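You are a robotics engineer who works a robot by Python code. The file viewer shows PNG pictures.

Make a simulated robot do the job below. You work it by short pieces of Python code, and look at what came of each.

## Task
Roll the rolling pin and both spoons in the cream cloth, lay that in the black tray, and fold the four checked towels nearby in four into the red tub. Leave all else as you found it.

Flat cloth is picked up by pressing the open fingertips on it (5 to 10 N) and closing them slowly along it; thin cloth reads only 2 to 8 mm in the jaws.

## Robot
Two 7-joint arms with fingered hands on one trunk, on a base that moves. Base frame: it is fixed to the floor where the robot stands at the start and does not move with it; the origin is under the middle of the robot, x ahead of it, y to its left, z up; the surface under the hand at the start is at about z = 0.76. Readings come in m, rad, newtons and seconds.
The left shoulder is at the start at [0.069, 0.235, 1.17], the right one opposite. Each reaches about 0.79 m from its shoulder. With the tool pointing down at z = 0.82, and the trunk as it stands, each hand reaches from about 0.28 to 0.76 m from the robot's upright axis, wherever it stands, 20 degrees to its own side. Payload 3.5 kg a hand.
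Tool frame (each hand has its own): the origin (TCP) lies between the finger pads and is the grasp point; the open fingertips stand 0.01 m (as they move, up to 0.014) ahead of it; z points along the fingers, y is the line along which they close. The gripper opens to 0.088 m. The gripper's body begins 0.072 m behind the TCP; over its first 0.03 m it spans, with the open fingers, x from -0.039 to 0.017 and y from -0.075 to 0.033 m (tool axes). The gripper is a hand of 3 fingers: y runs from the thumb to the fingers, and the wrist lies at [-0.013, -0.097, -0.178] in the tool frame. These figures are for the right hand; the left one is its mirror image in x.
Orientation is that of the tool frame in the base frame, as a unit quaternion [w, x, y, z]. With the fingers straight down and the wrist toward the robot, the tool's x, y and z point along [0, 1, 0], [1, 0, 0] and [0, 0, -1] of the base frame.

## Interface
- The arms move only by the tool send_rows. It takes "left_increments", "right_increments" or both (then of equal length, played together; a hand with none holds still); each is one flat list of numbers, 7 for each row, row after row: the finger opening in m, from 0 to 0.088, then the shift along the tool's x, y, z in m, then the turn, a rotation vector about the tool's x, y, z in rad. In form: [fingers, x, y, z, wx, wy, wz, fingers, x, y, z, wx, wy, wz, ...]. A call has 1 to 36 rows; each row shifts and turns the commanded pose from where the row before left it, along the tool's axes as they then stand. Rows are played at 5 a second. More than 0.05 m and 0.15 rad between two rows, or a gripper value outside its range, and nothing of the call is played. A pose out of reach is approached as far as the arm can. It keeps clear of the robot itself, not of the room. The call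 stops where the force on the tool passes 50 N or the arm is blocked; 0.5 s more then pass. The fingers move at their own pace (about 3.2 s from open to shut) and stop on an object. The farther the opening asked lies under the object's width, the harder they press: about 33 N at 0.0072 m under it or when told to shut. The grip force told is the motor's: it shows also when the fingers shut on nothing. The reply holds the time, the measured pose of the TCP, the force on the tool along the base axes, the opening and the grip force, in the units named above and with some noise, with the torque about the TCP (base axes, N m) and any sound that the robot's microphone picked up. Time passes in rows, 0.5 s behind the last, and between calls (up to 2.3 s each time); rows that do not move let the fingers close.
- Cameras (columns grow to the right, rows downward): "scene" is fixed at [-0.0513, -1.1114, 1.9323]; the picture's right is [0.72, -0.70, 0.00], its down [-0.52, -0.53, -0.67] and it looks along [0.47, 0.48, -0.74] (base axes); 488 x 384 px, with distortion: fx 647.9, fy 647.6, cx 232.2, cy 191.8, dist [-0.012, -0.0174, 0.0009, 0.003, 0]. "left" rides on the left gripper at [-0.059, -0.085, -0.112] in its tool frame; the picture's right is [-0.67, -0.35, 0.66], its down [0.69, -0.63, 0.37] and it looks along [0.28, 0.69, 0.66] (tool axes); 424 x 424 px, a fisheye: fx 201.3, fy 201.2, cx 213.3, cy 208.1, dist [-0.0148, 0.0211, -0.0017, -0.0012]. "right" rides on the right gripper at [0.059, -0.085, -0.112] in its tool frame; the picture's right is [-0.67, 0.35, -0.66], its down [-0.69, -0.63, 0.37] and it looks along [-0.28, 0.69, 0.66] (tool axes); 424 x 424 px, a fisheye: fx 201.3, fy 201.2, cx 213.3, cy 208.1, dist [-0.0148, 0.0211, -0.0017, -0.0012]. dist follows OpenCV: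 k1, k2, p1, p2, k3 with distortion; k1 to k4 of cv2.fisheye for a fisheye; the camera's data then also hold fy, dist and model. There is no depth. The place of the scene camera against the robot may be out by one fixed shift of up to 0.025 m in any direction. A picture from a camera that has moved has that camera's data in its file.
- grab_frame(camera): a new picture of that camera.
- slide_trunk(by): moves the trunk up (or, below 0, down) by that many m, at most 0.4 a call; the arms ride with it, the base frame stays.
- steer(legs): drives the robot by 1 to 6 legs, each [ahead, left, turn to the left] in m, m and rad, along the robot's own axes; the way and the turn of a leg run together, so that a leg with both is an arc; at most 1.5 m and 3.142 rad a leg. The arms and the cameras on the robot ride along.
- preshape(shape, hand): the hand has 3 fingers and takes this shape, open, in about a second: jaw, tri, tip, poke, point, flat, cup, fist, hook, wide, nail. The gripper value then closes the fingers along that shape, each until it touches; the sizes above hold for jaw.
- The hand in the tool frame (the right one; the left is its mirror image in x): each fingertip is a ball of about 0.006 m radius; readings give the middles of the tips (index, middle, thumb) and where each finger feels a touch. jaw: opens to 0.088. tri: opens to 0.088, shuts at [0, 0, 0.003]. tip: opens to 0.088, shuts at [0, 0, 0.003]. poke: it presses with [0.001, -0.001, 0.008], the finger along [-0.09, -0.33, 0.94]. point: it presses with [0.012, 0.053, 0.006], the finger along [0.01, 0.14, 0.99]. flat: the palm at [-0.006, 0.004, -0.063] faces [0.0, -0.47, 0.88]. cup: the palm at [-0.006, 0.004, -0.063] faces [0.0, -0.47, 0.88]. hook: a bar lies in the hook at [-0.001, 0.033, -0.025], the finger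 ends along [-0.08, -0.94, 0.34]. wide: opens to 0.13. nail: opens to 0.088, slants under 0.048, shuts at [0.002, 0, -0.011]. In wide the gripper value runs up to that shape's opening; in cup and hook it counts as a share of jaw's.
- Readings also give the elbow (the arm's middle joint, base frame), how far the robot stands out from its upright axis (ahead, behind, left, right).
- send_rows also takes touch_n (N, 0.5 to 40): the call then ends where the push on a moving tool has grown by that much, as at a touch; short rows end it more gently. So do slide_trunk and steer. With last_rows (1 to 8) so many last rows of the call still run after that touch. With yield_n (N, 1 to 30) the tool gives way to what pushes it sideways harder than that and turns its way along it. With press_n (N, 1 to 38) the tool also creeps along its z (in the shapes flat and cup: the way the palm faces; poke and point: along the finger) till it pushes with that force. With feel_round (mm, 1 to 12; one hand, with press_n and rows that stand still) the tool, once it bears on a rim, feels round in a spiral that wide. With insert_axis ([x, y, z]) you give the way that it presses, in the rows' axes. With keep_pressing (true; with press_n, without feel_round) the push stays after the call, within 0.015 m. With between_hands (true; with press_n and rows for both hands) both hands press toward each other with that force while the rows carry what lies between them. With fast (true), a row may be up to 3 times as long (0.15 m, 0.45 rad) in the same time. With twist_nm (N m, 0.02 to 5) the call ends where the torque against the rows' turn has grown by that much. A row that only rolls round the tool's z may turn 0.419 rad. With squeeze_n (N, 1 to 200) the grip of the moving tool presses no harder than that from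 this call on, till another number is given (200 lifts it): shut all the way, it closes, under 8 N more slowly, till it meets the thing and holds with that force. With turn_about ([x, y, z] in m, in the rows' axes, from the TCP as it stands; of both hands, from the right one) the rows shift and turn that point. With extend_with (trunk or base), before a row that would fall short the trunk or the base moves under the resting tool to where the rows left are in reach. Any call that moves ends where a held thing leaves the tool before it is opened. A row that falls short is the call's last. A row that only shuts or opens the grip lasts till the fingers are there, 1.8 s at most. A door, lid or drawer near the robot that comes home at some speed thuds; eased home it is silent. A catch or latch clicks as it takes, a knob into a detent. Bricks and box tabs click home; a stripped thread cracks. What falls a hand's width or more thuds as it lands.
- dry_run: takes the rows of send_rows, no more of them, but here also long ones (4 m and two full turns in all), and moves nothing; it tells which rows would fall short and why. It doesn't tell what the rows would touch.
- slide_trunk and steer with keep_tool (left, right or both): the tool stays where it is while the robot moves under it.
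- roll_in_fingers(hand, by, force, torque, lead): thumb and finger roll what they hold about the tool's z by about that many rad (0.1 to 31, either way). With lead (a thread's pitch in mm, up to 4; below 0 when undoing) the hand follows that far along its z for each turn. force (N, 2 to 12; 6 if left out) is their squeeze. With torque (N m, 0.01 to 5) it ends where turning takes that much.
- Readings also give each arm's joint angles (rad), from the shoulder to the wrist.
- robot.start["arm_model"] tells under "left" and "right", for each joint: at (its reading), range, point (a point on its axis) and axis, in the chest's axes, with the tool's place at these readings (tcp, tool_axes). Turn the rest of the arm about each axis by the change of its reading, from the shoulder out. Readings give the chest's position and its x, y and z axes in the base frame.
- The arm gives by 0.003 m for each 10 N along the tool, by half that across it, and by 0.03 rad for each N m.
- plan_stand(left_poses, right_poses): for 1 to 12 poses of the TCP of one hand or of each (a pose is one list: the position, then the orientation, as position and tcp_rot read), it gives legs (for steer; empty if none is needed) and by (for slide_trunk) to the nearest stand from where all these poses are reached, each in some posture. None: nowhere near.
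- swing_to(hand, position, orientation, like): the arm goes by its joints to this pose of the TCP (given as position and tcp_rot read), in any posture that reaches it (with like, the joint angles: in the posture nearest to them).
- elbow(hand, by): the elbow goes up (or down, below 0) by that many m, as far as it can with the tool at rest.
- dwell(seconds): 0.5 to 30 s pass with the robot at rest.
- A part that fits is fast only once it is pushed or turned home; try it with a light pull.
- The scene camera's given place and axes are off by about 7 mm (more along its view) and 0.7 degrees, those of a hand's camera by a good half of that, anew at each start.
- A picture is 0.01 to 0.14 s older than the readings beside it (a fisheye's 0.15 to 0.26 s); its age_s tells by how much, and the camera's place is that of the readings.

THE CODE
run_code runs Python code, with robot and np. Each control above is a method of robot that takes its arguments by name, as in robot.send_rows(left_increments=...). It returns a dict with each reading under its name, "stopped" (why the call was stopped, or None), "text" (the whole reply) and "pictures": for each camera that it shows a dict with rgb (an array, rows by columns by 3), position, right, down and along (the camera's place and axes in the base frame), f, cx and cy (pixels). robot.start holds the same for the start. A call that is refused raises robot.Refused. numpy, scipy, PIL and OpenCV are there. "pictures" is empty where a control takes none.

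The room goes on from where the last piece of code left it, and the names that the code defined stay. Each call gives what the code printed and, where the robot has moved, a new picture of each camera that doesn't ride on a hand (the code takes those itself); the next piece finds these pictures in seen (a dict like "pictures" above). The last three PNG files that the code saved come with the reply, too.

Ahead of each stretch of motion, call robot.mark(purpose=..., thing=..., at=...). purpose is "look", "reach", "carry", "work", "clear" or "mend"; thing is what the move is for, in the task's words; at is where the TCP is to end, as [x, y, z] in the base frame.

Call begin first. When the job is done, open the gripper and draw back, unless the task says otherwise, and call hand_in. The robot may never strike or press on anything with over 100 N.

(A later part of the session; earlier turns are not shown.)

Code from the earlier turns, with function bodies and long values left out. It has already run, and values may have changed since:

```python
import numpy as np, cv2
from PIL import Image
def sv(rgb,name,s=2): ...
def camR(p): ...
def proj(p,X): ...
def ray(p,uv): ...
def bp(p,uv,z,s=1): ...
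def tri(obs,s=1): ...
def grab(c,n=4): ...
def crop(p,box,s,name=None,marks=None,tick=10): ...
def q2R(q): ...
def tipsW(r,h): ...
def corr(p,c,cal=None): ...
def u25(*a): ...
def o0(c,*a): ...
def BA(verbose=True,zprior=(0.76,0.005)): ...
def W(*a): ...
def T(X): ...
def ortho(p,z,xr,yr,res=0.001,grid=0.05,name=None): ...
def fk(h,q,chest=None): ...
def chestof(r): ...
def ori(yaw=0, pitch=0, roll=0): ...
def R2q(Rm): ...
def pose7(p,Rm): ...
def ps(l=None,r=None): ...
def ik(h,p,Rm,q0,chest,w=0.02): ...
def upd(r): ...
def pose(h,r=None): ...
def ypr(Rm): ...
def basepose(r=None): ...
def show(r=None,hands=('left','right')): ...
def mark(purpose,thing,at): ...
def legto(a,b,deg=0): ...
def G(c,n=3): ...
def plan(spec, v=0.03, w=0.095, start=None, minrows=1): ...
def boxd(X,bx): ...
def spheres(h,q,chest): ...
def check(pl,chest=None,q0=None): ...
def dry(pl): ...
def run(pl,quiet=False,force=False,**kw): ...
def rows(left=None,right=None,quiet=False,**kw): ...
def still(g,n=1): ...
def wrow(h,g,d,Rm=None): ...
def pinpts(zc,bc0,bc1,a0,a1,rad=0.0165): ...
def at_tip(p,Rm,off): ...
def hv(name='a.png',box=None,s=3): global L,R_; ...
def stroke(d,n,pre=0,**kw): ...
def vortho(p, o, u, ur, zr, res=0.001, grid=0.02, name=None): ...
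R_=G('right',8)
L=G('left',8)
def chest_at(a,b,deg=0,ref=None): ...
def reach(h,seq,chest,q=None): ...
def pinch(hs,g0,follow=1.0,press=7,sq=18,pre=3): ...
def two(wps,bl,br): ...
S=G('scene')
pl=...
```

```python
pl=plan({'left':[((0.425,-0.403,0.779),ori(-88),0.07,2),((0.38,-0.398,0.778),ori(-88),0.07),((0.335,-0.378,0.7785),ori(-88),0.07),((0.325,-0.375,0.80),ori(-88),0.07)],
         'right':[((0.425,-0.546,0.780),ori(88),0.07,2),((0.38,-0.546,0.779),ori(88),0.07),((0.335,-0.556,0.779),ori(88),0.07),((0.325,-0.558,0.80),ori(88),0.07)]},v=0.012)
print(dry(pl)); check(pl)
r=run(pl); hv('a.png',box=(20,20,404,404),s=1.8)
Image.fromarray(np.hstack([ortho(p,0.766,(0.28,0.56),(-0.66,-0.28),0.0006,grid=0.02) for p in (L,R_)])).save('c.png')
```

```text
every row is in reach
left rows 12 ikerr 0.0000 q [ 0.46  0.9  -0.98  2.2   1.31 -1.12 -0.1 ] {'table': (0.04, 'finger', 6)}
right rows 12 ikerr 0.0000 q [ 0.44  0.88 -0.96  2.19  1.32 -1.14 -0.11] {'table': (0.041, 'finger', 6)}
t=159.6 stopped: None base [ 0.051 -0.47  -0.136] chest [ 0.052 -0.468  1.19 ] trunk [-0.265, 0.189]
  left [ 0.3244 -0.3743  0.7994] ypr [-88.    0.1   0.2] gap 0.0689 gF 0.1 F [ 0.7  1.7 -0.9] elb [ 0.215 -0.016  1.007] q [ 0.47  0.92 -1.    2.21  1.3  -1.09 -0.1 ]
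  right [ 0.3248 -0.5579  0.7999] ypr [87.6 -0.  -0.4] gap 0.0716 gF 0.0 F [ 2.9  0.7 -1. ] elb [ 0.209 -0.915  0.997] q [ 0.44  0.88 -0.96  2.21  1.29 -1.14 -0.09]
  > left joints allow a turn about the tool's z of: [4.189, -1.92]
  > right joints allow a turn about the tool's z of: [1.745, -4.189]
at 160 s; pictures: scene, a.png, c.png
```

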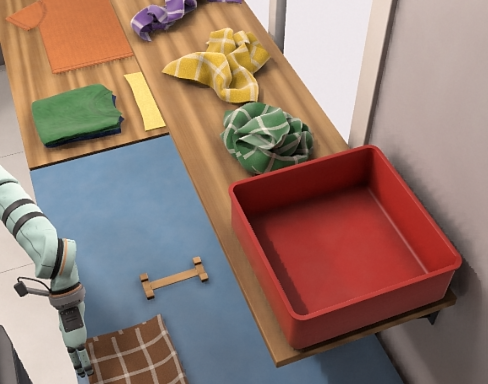

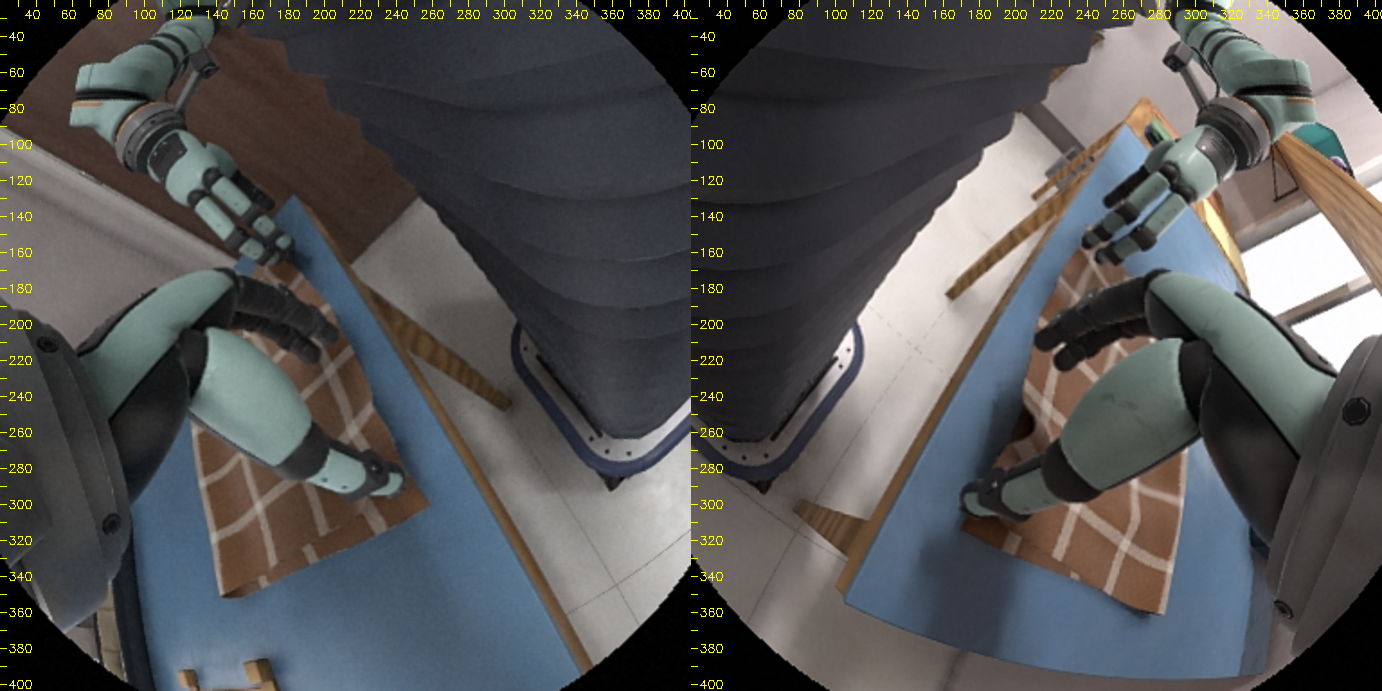

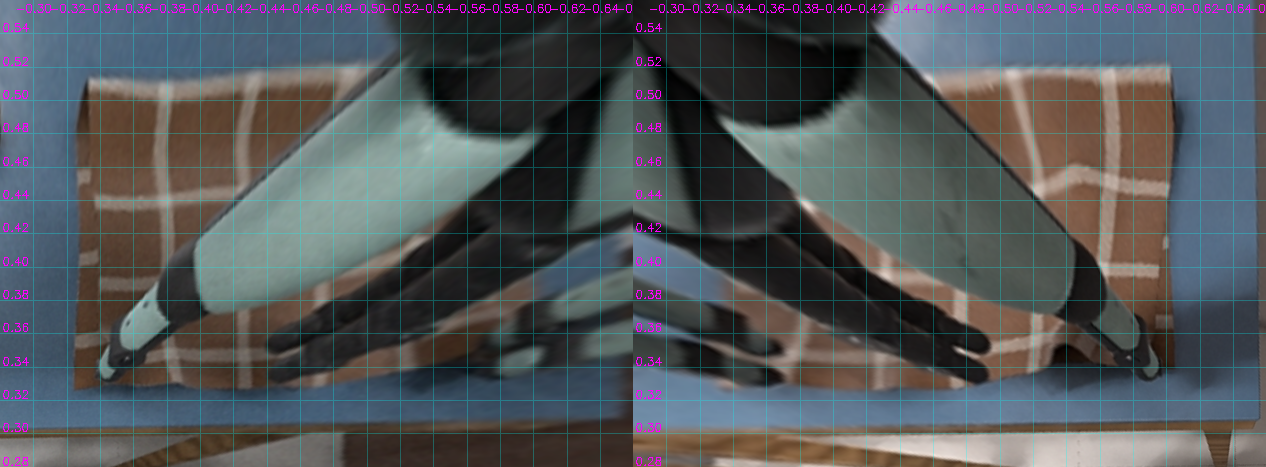

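```python
mark('reach','brown towel',(0.418,-0.468,0.773))
pl=plan({'left':[((0.34,-0.31,0.84),ori(-75),0.07),((0.38,-0.17,0.90),ori(-55,15),0.07)],'right':[((0.37,-0.52,0.815),ori(90),0.05),((0.416,-0.468,0.80),ori(90),0.05)]},v=0.03)
print(dry(pl)); check(pl)
r=run(pl); hv('a.png',box=(20,20,404,404),s=1.8); S=G('scene')
Image.fromarray(np.hstack([ortho(p,0.765,(0.30,0.54),(-0.64,-0.28),0.0006,grid=0.02) for p in (L,R_)])).save('c.png')
```

```text
every row is in reach
left rows 8 ikerr 0.0000 q [-0.32  1.37 -0.03  2.19  1.99 -0.66 -0.68] {}
right rows 8 ikerr 0.0000 q [ 0.73  0.56 -1.01  1.78  1.44 -1.2  -0.16] {}
t=162.3 stopped: None base [ 0.051 -0.47  -0.136] chest [ 0.052 -0.467  1.19 ] trunk [-0.265, 0.189]
  left [ 0.3795 -0.1702  0.9008] ypr [-55.   15.    0.1] gap 0.0689 gF 0.2 F [-1.4  2.2 -0.5] elb [0.087 0.074 1.186] q [-0.29  1.59 -0.18  2.2   2.23 -0.4  -0.96]
  right [ 0.4151 -0.4666  0.8001] ypr [90.4 -0.1 -0.1] gap 0.0502 gF 0.0 F [ 2.1 -1.8 -0.6] elb [ 0.294 -0.819  0.985] q [ 0.73  0.55 -1.    1.79  1.44 -1.22 -0.15]
  > left joints allow a turn about the tool's z of: [4.014, -0.175]
  > right joints allow a turn about the tool's z of: [1.92, -4.014]
at 162 s; pictures: scene, a.png, c.png
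```

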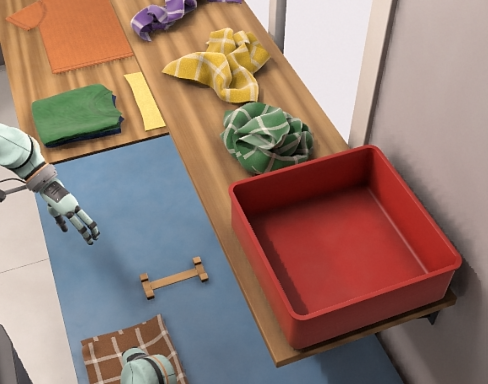

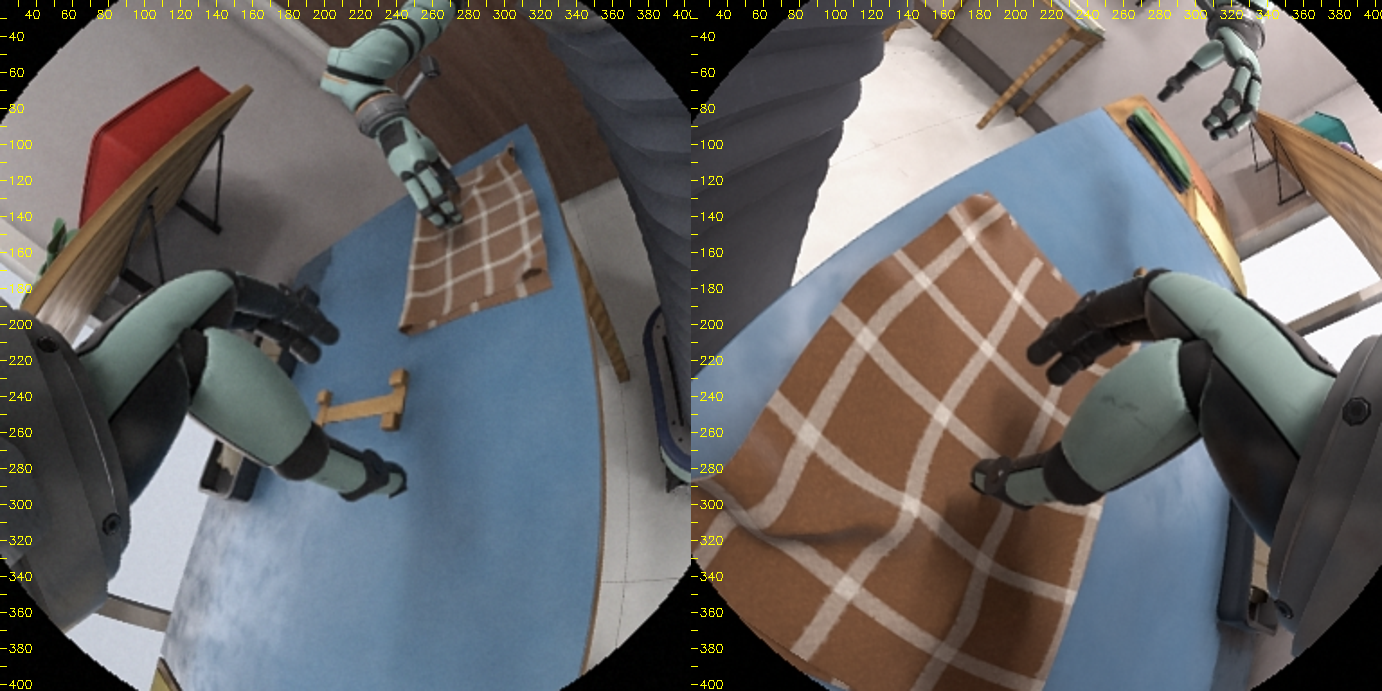

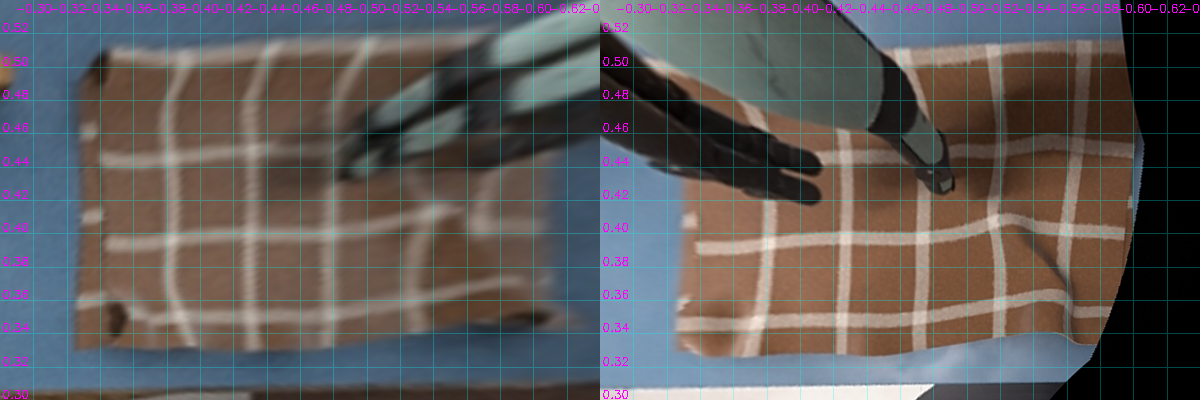

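```python
pl=plan({'right':[((0.416,-0.466,0.776),ori(90),0.05,2)]},v=0.014); r=run(pl,quiet=True)
r=pinch(['right'],0.05,follow=0,press=8,sq=20)
print(r['right_fingertips'])
mark('work','brown towel',(0.416,-0.466,0.94))
pl=plan({'right':[((0.416,-0.466,0.85),ori(90),0)]},v=0.014); r=run(pl); hv('a.png',box=(20,20,404,404),s=1.8); S=G('scene'); crop(S,(40,230,300,384),4.5,'b.png');
```

```text
t=168.2 stopped: None base [ 0.051 -0.47  -0.136] chest [ 0.052 -0.467  1.19 ] trunk [-0.265, 0.189]
  right [ 0.4161 -0.4654  0.7708] ypr [89.9  0.1  0. ] gap 0.0073 gF 19.5 F [3.5 1.9 7.6] elb [ 0.286 -0.812  0.974] q [ 0.69  0.52 -1.02  1.71  1.4  -1.15 -0.23]
  > left_mean force: [-0.42, 2.7, -0.54]
  > right_mean force: [2.61, 0.56, 6.92]
  > right joints allow a turn about the tool's z of: [1.745, -4.014]
[[0.0055, 0.0086, 0.0016], [-0.0085, 0.0081, 0.0003], [0.0, -0.0029, -0.0002]]
t=170.5 stopped: None base [ 0.051 -0.47  -0.136] chest [ 0.052 -0.467  1.19 ] trunk [-0.266, 0.189]
  right [ 0.4153 -0.4673  0.8464] ypr [89.9 -0.1 -0. ] gap 0.0062 gF 20.0 F [0.5 0.  0.2] elb [ 0.313 -0.829  1.008] q [ 0.81  0.61 -0.99  1.9   1.5  -1.28 -0.01]
  > right joints allow a turn about the tool's z of: [1.92, -4.189]
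at 171 s; pictures: scene, a.png, b.png
```

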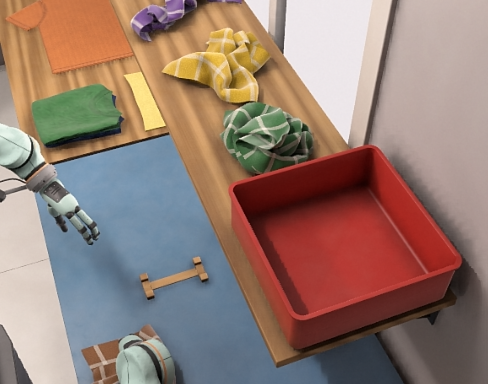

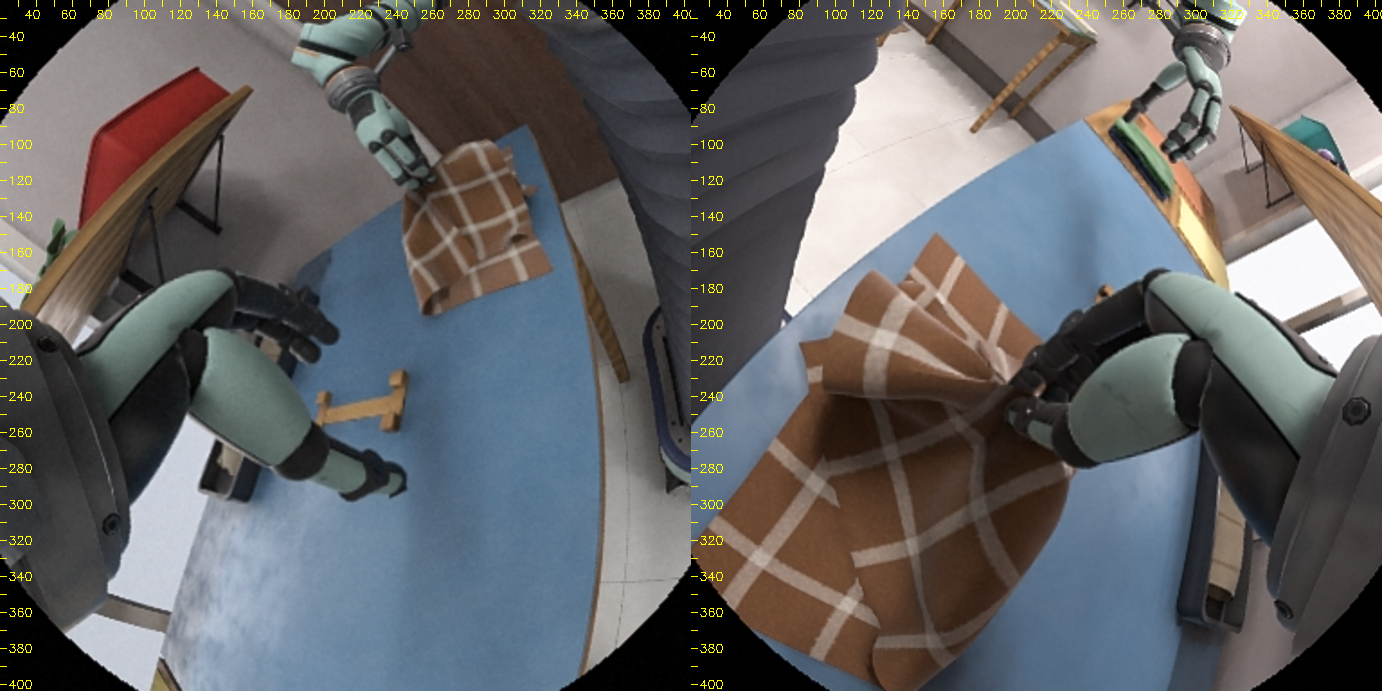

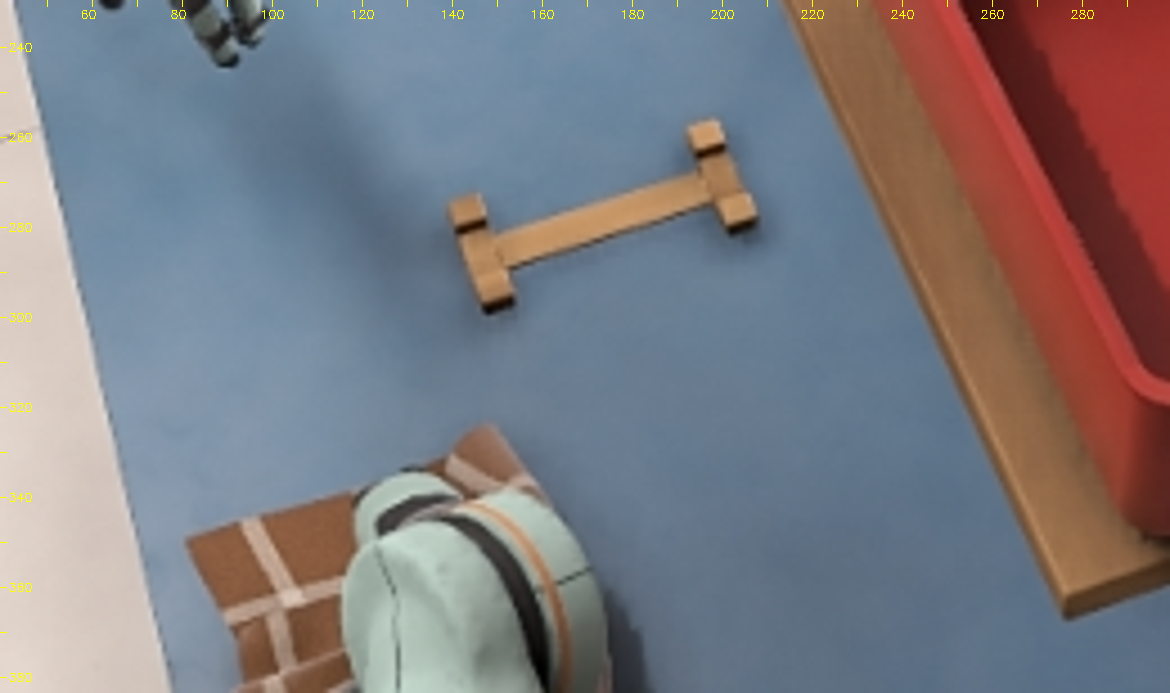

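```python
mark('mend','brown towel',(0.416,-0.466,0.772))
pl=plan({'right':[((0.416,-0.466,0.7725),ori(90),0)]},v=0.016); r=run(pl,quiet=True)
r=rows(right=[[g,0,0,0,0,0,0] for g in (0.088,)],quiet=True)
r=rows(right=still(0.088,1),quiet=True)
pl=plan({'right':[((0.42,-0.47,0.83),ori(88),0.088)]},v=0.02); r=run(pl); hv('a.png',box=(20,20,404,404),s=1.8); S=G('scene'); crop(S,(40,230,300,384),4.5,'b.png');
Image.fromarray(np.hstack([ortho(p,0.765,(0.28,0.54),(-0.64,-0.28),0.0006,grid=0.02) for p in (L,R_)])).save('c.png')
```

```text
t=175.0 stopped: None base [ 0.051 -0.47  -0.136] chest [ 0.052 -0.467  1.19 ] trunk [-0.266, 0.189]
  right [ 0.4202 -0.4704  0.8303] ypr [88.2 -0.1  0.2] gap 0.0869 gF 0.1 F [ 0.4  0.9 -1.4] elb [ 0.305 -0.827  1.001] q [ 0.78  0.59 -0.99  1.86  1.47 -1.25 -0.04]
  > right joints allow a turn about the tool's z of: [1.92, -4.189]
at 175 s; pictures: scene, a.png, b.png, c.png
```

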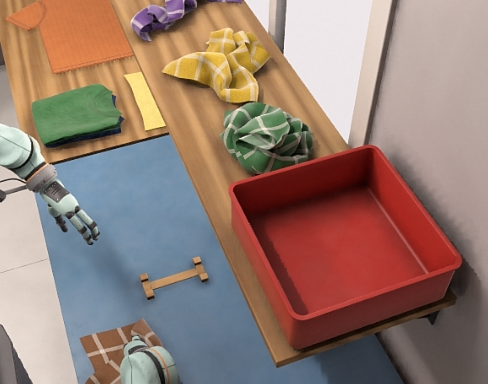

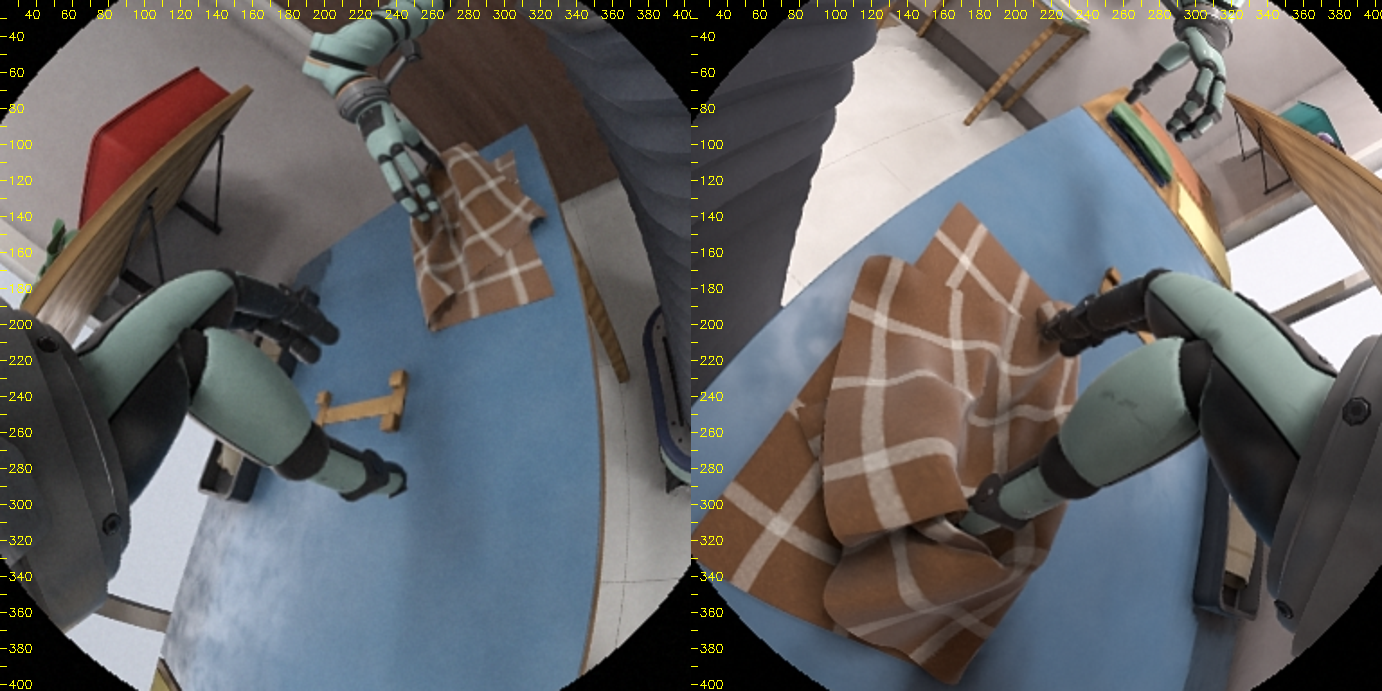

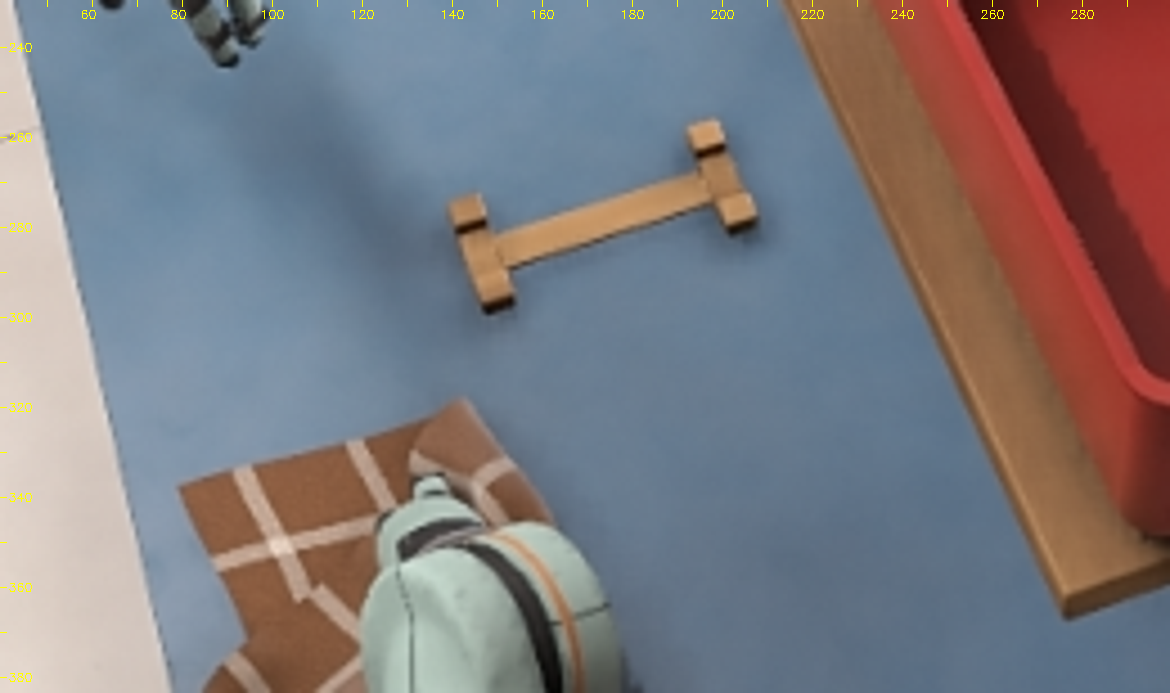

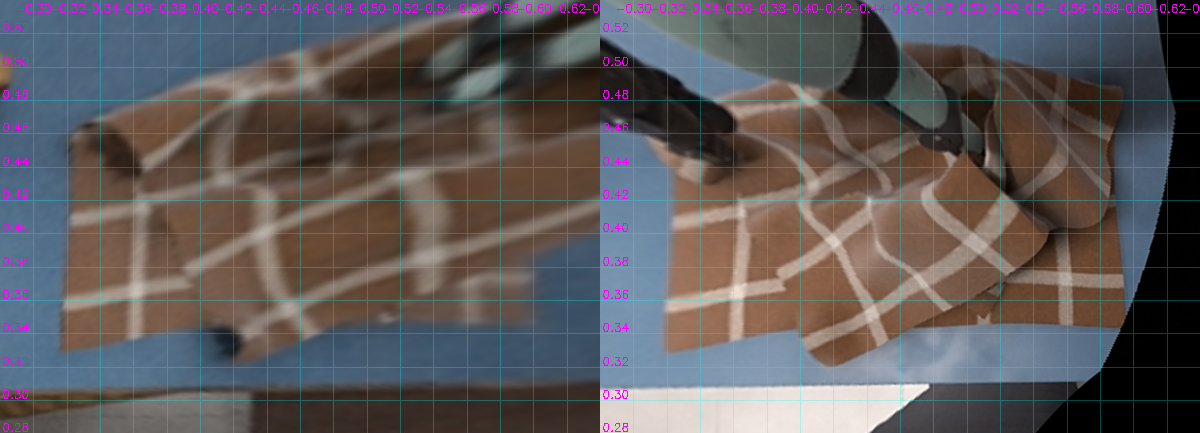

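```python
RL,RR=ori(-86),ori(90)
pl=plan({'left':[((0.35,-0.33,0.82),ori(-80),0.032),((0.346,-0.350,0.788),RL,0.032,2)],'right':[((0.37,-0.55,0.815),RR,0.032),((0.358,-0.564,0.788),RR,0.032,2)]},v=0.022)
for h in pl: pl[h]['rows'][:,0]=0.032
print(dry(pl)); check(pl)
mark('mend','brown towel',(0.358,-0.564,0.772))
r=run(pl); hv('a.png',box=(20,20,404,404),s=1.8)
Image.fromarray(np.hstack([ortho(L,0.762,(0.30,0.46),(-0.48,-0.28),0.0004,grid=0.02),ortho(R_,0.762,(0.30,0.46),(-0.66,-0.46),0.0004,grid=0.02)])).save('b.png')
```

```text
every row is in reach
left rows 11 ikerr 0.0000 q [ 0.4   0.9  -0.89  2.12  1.38 -1.11 -0.23] {}
right rows 11 ikerr 0.0000 q [ 0.5   0.86 -0.95  2.05  1.44 -1.11 -0.28] {}
t=178.4 stopped: None base [ 0.051 -0.47  -0.136] chest [ 0.053 -0.468  1.189] trunk [-0.266, 0.189]
  left [ 0.3467 -0.3506  0.7882] ypr [-85.9   0.1   0.1] gap 0.0294 gF 0.0 F [0.6 2.  1.1] elb [ 0.219 -0.004  1.024] q [ 0.5   0.98 -1.02  2.13  1.36 -0.98 -0.2 ]
  right [ 0.3585 -0.5636  0.7879] ypr [90.   0.4 -0. ] gap 0.0311 gF 0.0 F [1.4 0.5 2.6] elb [ 0.225 -0.908  0.999] q [ 0.5   0.86 -0.95  2.06  1.44 -1.12 -0.26]
  > left joints allow a turn about the tool's z of: [4.887, -2.094]
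  > right joints allow a turn about the tool's z of: [1.92, -4.189]
at 178 s; pictures: scene, a.png, b.png
```

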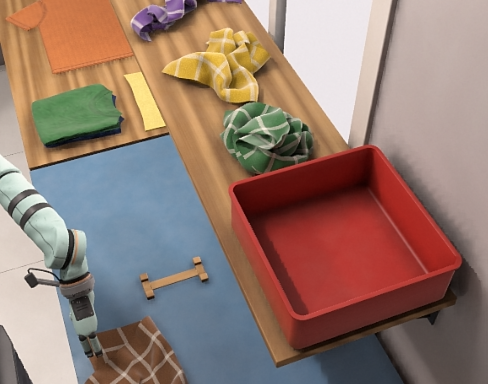

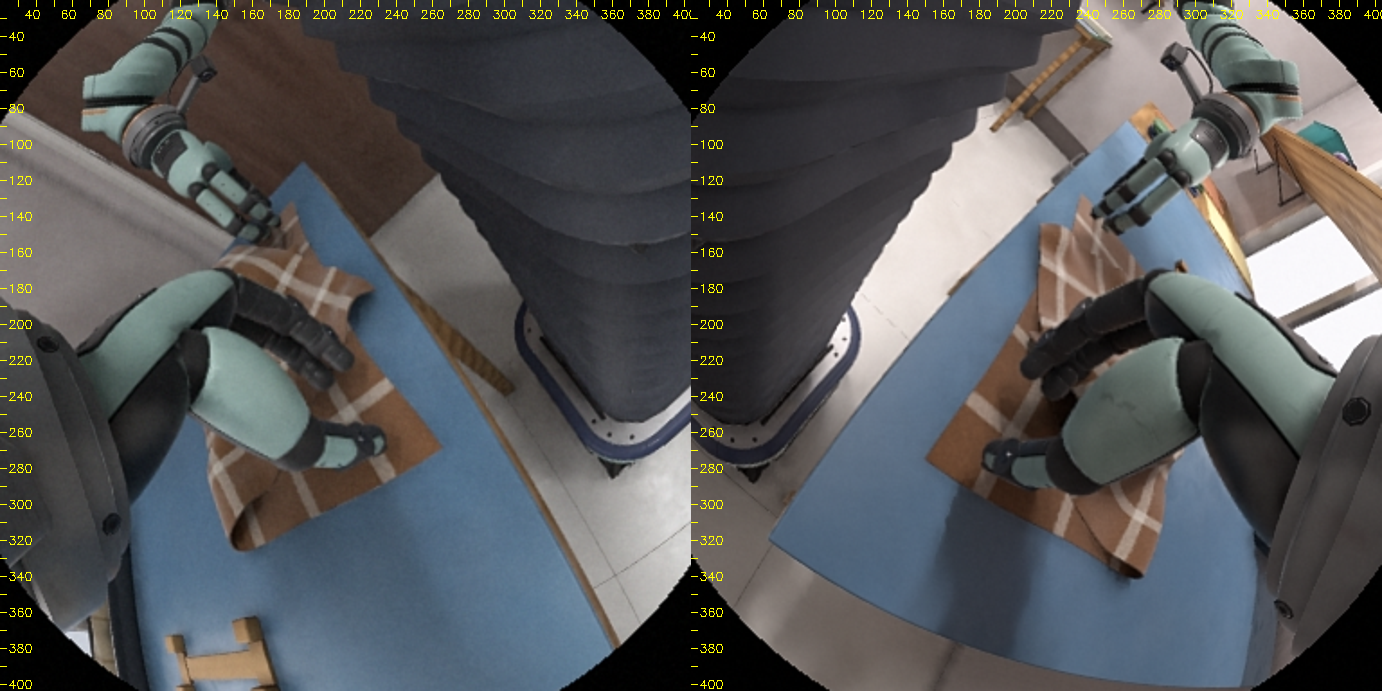

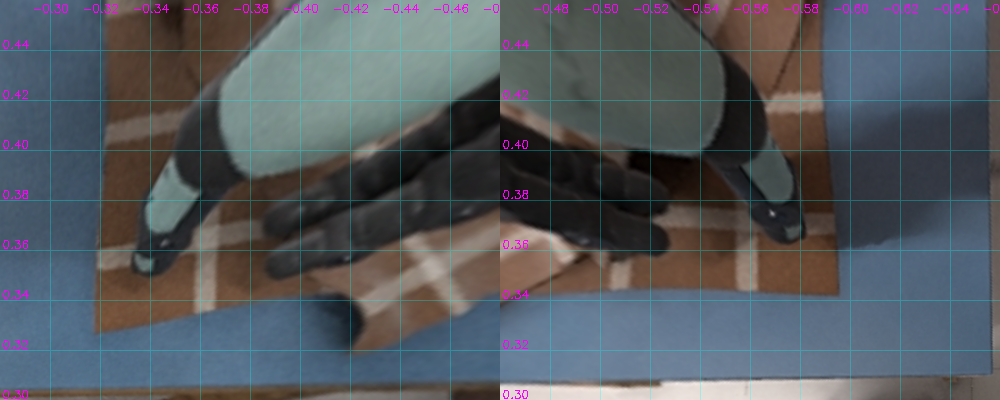

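```python
pl=plan({'left':[((0.348,-0.350,0.773),RL,0.032,2)],'right':[((0.358,-0.564,0.773),RR,0.032,2)]},v=0.012); r=run(pl,quiet=True)
r=pinch(['left','right'],0.032)
if min(r['left_finger_gap'],r['right_finger_gap'])>0.002:
    pl=plan(two([(0.365,0.85,0),(0.39,1.0,0)],-0.361,-0.553),v=0.028); t=dry(pl); print(t); check(pl)
    mark('work','brown towel',(0.39,-0.553,1.13))
    r=run(pl); r=upd(robot.slide_trunk(by=0.125)); show()
    hv('a.png',box=(0,0,424,424),s=1.6); S=G('scene'); crop(S,(0,160,300,384),4,'b.png');
```

```text
t=182.0 stopped: None base [ 0.051 -0.47  -0.136] chest [ 0.051 -0.468  1.189] trunk [-0.266, 0.189]
  left [ 0.3482 -0.3638  0.7698] ypr [-86.    0.   -0.1] gap 0.0086 gF 18.0 F [-1.5  1.6  8.4] elb [ 0.223 -0.018  1.009] q [ 0.5   0.91 -1.04  2.06  1.32 -0.97 -0.21]
  right [ 0.3576 -0.5491  0.772 ] ypr [90.  -0.2 -0. ] gap 0.0 gF 16.5 F [ 2.7 -2.1 10.6] elb [ 0.229 -0.893  0.986] q [ 0.5   0.79 -0.98  2.01  1.38 -1.12 -0.26]
  > left_mean force: [0.58, 2.83, 7.66]
  > right_mean force: [1.37, -2.45, 10.32]
  > left joints allow a turn about the tool's z of: [4.887, -1.92]
  > right joints allow a turn about the tool's z of: [1.92, -4.887]
at 182 s; pictures: scene
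```

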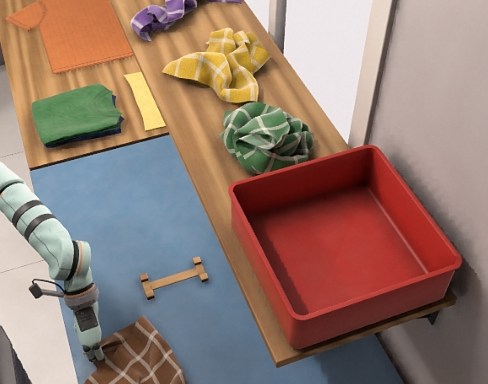

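```python
hv(); print(r['right_fingertips'],r['left_fingertips'])
```

```text
[[0.0055, 0.0032, 0.0047], [-0.0096, 0.0007, 0.0039], [-0.0011, -0.0047, 0.0035]] [[-0.0027, 0.0067, 0.002], [0.0091, 0.0058, 0.0015], [-0.0005, -0.0028, -0.0002]]
at 184 s; pictures: a.png
```

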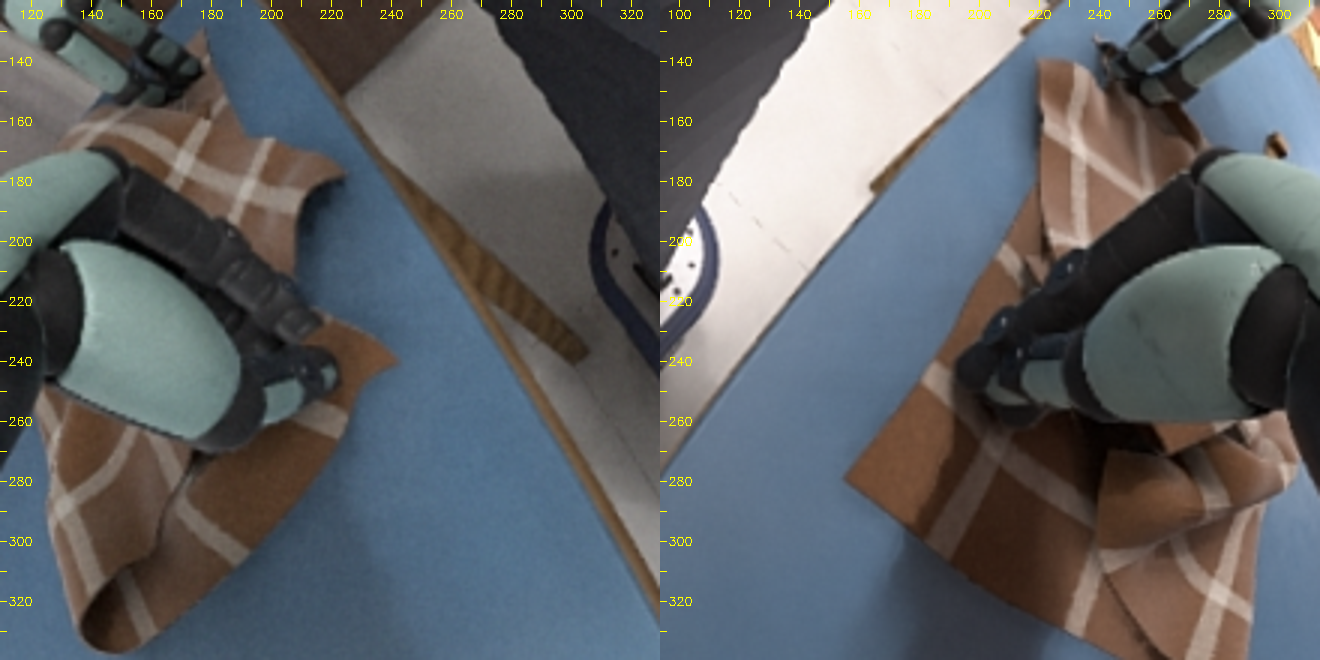

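```python
RR=ori(90,2.5)
pl=plan({'right':[((0.357,-0.555,0.779),RR,0.032,2),((0.357,-0.566,0.777),RR,0.032,3),((0.357,-0.566,0.772),RR,0.032,1)]},v=0.012); pl['right']['rows'][:,0]=0.032
mark('mend','brown towel',(0.357,-0.553,0.771))
r=run(pl,quiet=True)
r=rows(right=still(0.032,4),press_n=9); print(T(tipsW(r,'right')))
```

```text
t=186.8 stopped: None base [ 0.051 -0.47  -0.136] chest [ 0.051 -0.468  1.189] trunk [-0.265, 0.19]
  right [ 0.3572 -0.5674  0.7716] ypr [90.   2.3 -0.2] gap 0.0321 gF 0.0 F [1.5 0.3 9.4] elb [ 0.215 -0.909  0.994] q [ 0.46  0.86 -0.95  2.01  1.45 -1.04 -0.38]
  > left_mean force: [0.0, 2.72, 9.57]
  > right_mean force: [1.08, -0.63, 8.67]
  > right joints allow a turn about the tool's z of: [1.92, -4.887]
[[ 0.3524 -0.545   0.7683]
 [ 0.3661 -0.5457  0.7692]
 [ 0.3567 -0.5893  0.7688]]
at 187 s; pictures: scene
```

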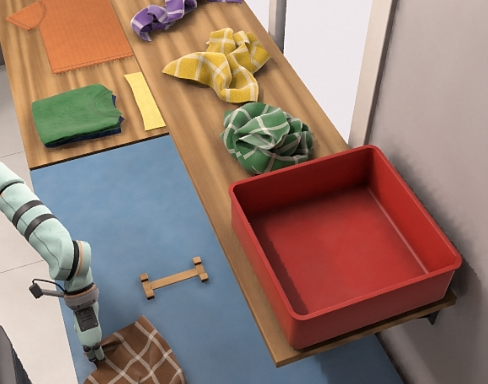

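```python
r=pinch(['right'],0.032,press=9,pre=0); hv()
```

```text
t=189.6 stopped: None base [ 0.051 -0.47  -0.136] chest [ 0.051 -0.468  1.189] trunk [-0.265, 0.19]
  right [ 0.3571 -0.5532  0.7717] ypr [90.   2.7 -0.2] gap 0.0 gF 17.7 F [ 2.9 -2.6  8.3] elb [ 0.22  -0.901  0.988] q [ 0.48  0.82 -0.96  2.    1.42 -1.05 -0.35]
  > left_mean force: [-0.21, 2.63, 9.5]
  > right_mean force: [1.74, -2.67, 8.41]
  > right joints allow a turn about the tool's z of: [1.745, -4.887]
at 190 s; pictures: scene, a.png
```

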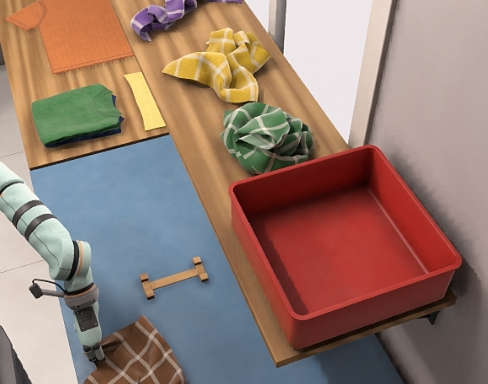

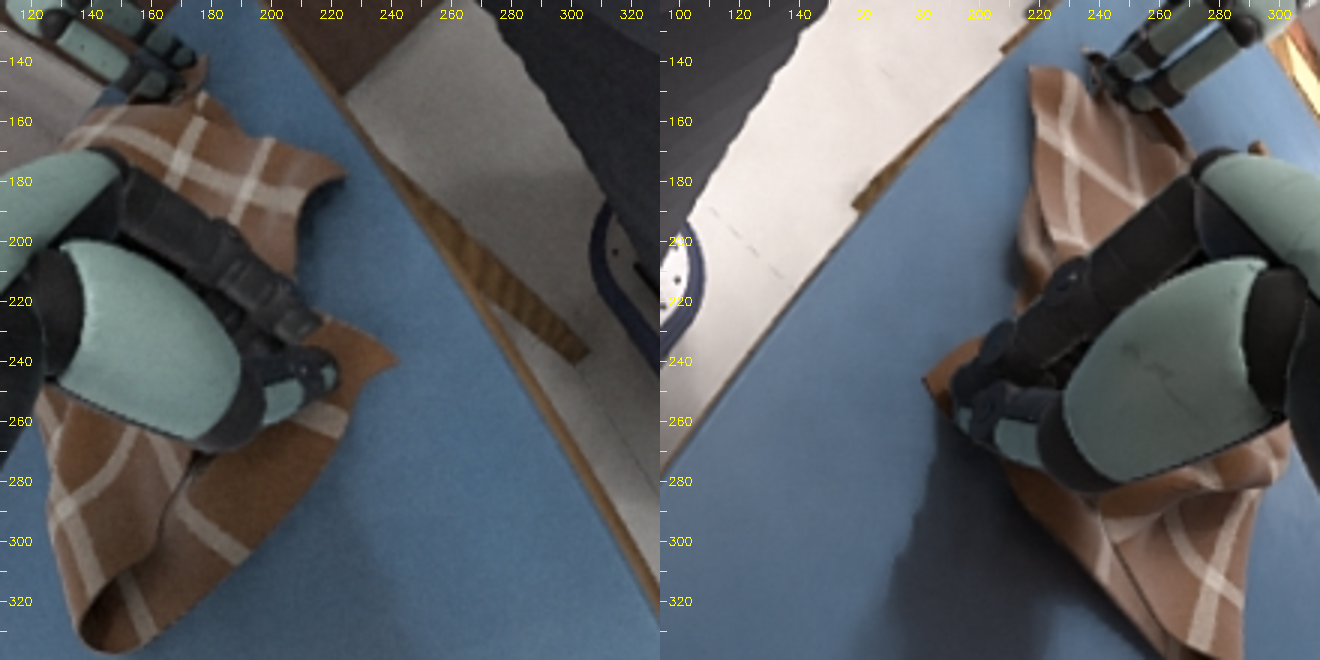

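```python
print(r['right_fingertips'])
r=rows(right=[wrow('right',0,(0,0,0.01))]*2); hv()
ortho(R_,0.762,(0.30,0.46),(-0.66,-0.46),0.0004,grid=0.02,name='b.png');
```

```text
[[0.0047, -0.0046, 0.0011], [-0.0094, 0.0017, 0.0041], [-0.0011, -0.0083, 0.0024]]
t=190.8 stopped: None base [ 0.051 -0.47  -0.136] chest [ 0.052 -0.468  1.189] trunk [-0.265, 0.19]
  right [ 0.3572 -0.5528  0.7886] ypr [90.   2.6 -0.1] gap 0.0 gF 18.4 F [ 2.1  1.3 -0.6] elb [ 0.225 -0.905  0.995] q [ 0.5   0.84 -0.96  2.05  1.44 -1.08 -0.29]
  > right joints allow a turn about the tool's z of: [1.92, -4.887]
at 191 s; pictures: scene, a.png, b.png
```

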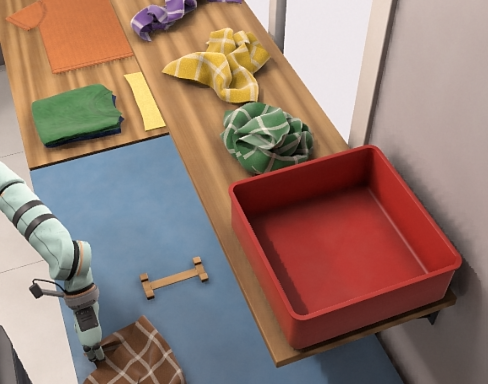

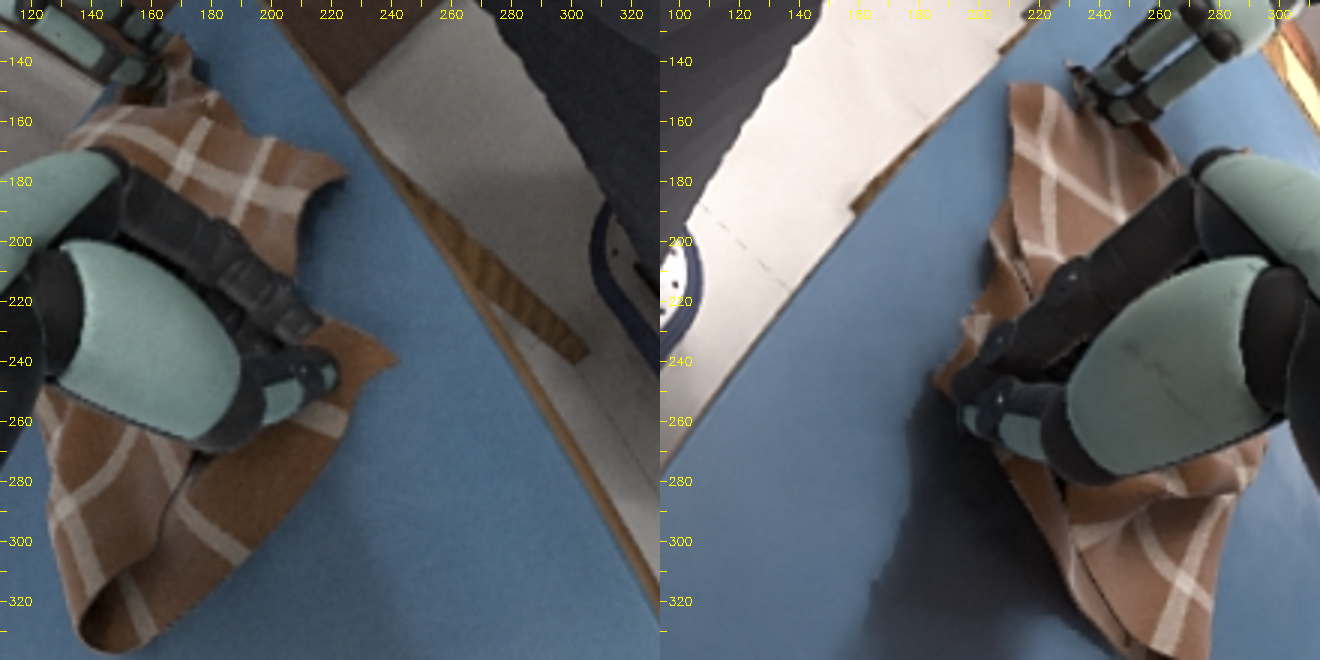

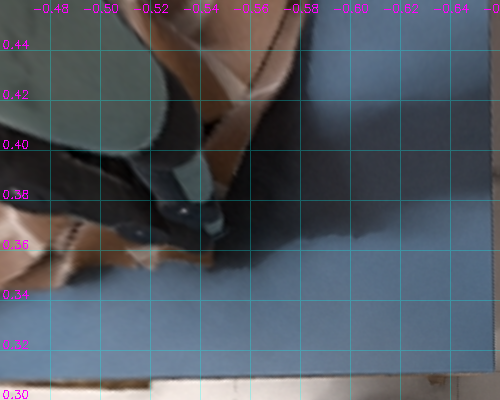

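```python
pl=plan(two([(0.365,0.85,0),(0.39,1.0,0)],-0.358,-0.558),v=0.026); t=dry(pl); print(t); check(pl)
mark('work','brown towel',(0.39,-0.558,1.13))
r=run(pl); r=upd(robot.slide_trunk(by=0.125)); show()
hv('a.png',box=(0,0,424,424),s=1.6); S=G('scene'); crop(S,(0,160,300,384),4,'b.png');
```

```text
every row is in reach
left rows 9 ikerr 0.0000 q [ 1.02  1.17 -0.86  2.29  1.98 -1.24  0.07] {'table': (0.032, 'finger', 0)}
right rows 9 ikerr 0.0000 q [ 0.99  1.06 -0.81  2.28  1.94 -1.34  0.16] {}
t=193.6 stopped: None base [ 0.051 -0.47  -0.136] chest [ 0.053 -0.468  1.189] trunk [-0.265, 0.19]
  left [ 0.3909 -0.358   0.9961] ypr [-87.9  -0.3  -0.1] gap 0.0059 gF 18.1 F [-0.7 -0.3 -0.2] elb [0.293 0.005 1.151] q [ 1.02  1.18 -0.87  2.31  1.97 -1.23  0.07]
  right [ 0.3906 -0.558   0.9995] ypr [88.2  0.2  0.3] gap 0.0 gF 18.0 F [0.8 1.  1.7] elb [ 0.306 -0.922  1.123] q [ 0.98  1.06 -0.8   2.29  1.95 -1.35  0.17]
  > left joints allow a turn about the tool's z of: [1.571, -0.524]
  > right joints allow a turn about the tool's z of: [0.698, -1.571]
t=195.7 stopped: None base [ 0.051 -0.47  -0.136] chest [ 0.028 -0.468  1.317] trunk [-0.39, 0.065]
  left [ 0.3905 -0.3577  1.1198] ypr [-87.9  -0.2   0.3] gap 0.0059 gF 18.1 F [-1.1  2.6  0.1] elb [ 0.276 -0.     1.294] q [ 1.03  1.16 -1.    2.21  1.99 -1.16 -0.04]
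  right [ 0.3917 -0.5579  1.1235] ypr [88.2  0.1  0. ] gap 0.0 gF 17.6 F [-0.3  1.8  0. ] elb [ 0.291 -0.922  1.29 ] q [ 1.07  1.09 -1.01  2.19  1.96 -1.18  0.02]
at 196 s; pictures: scene, a.png, b.png
```

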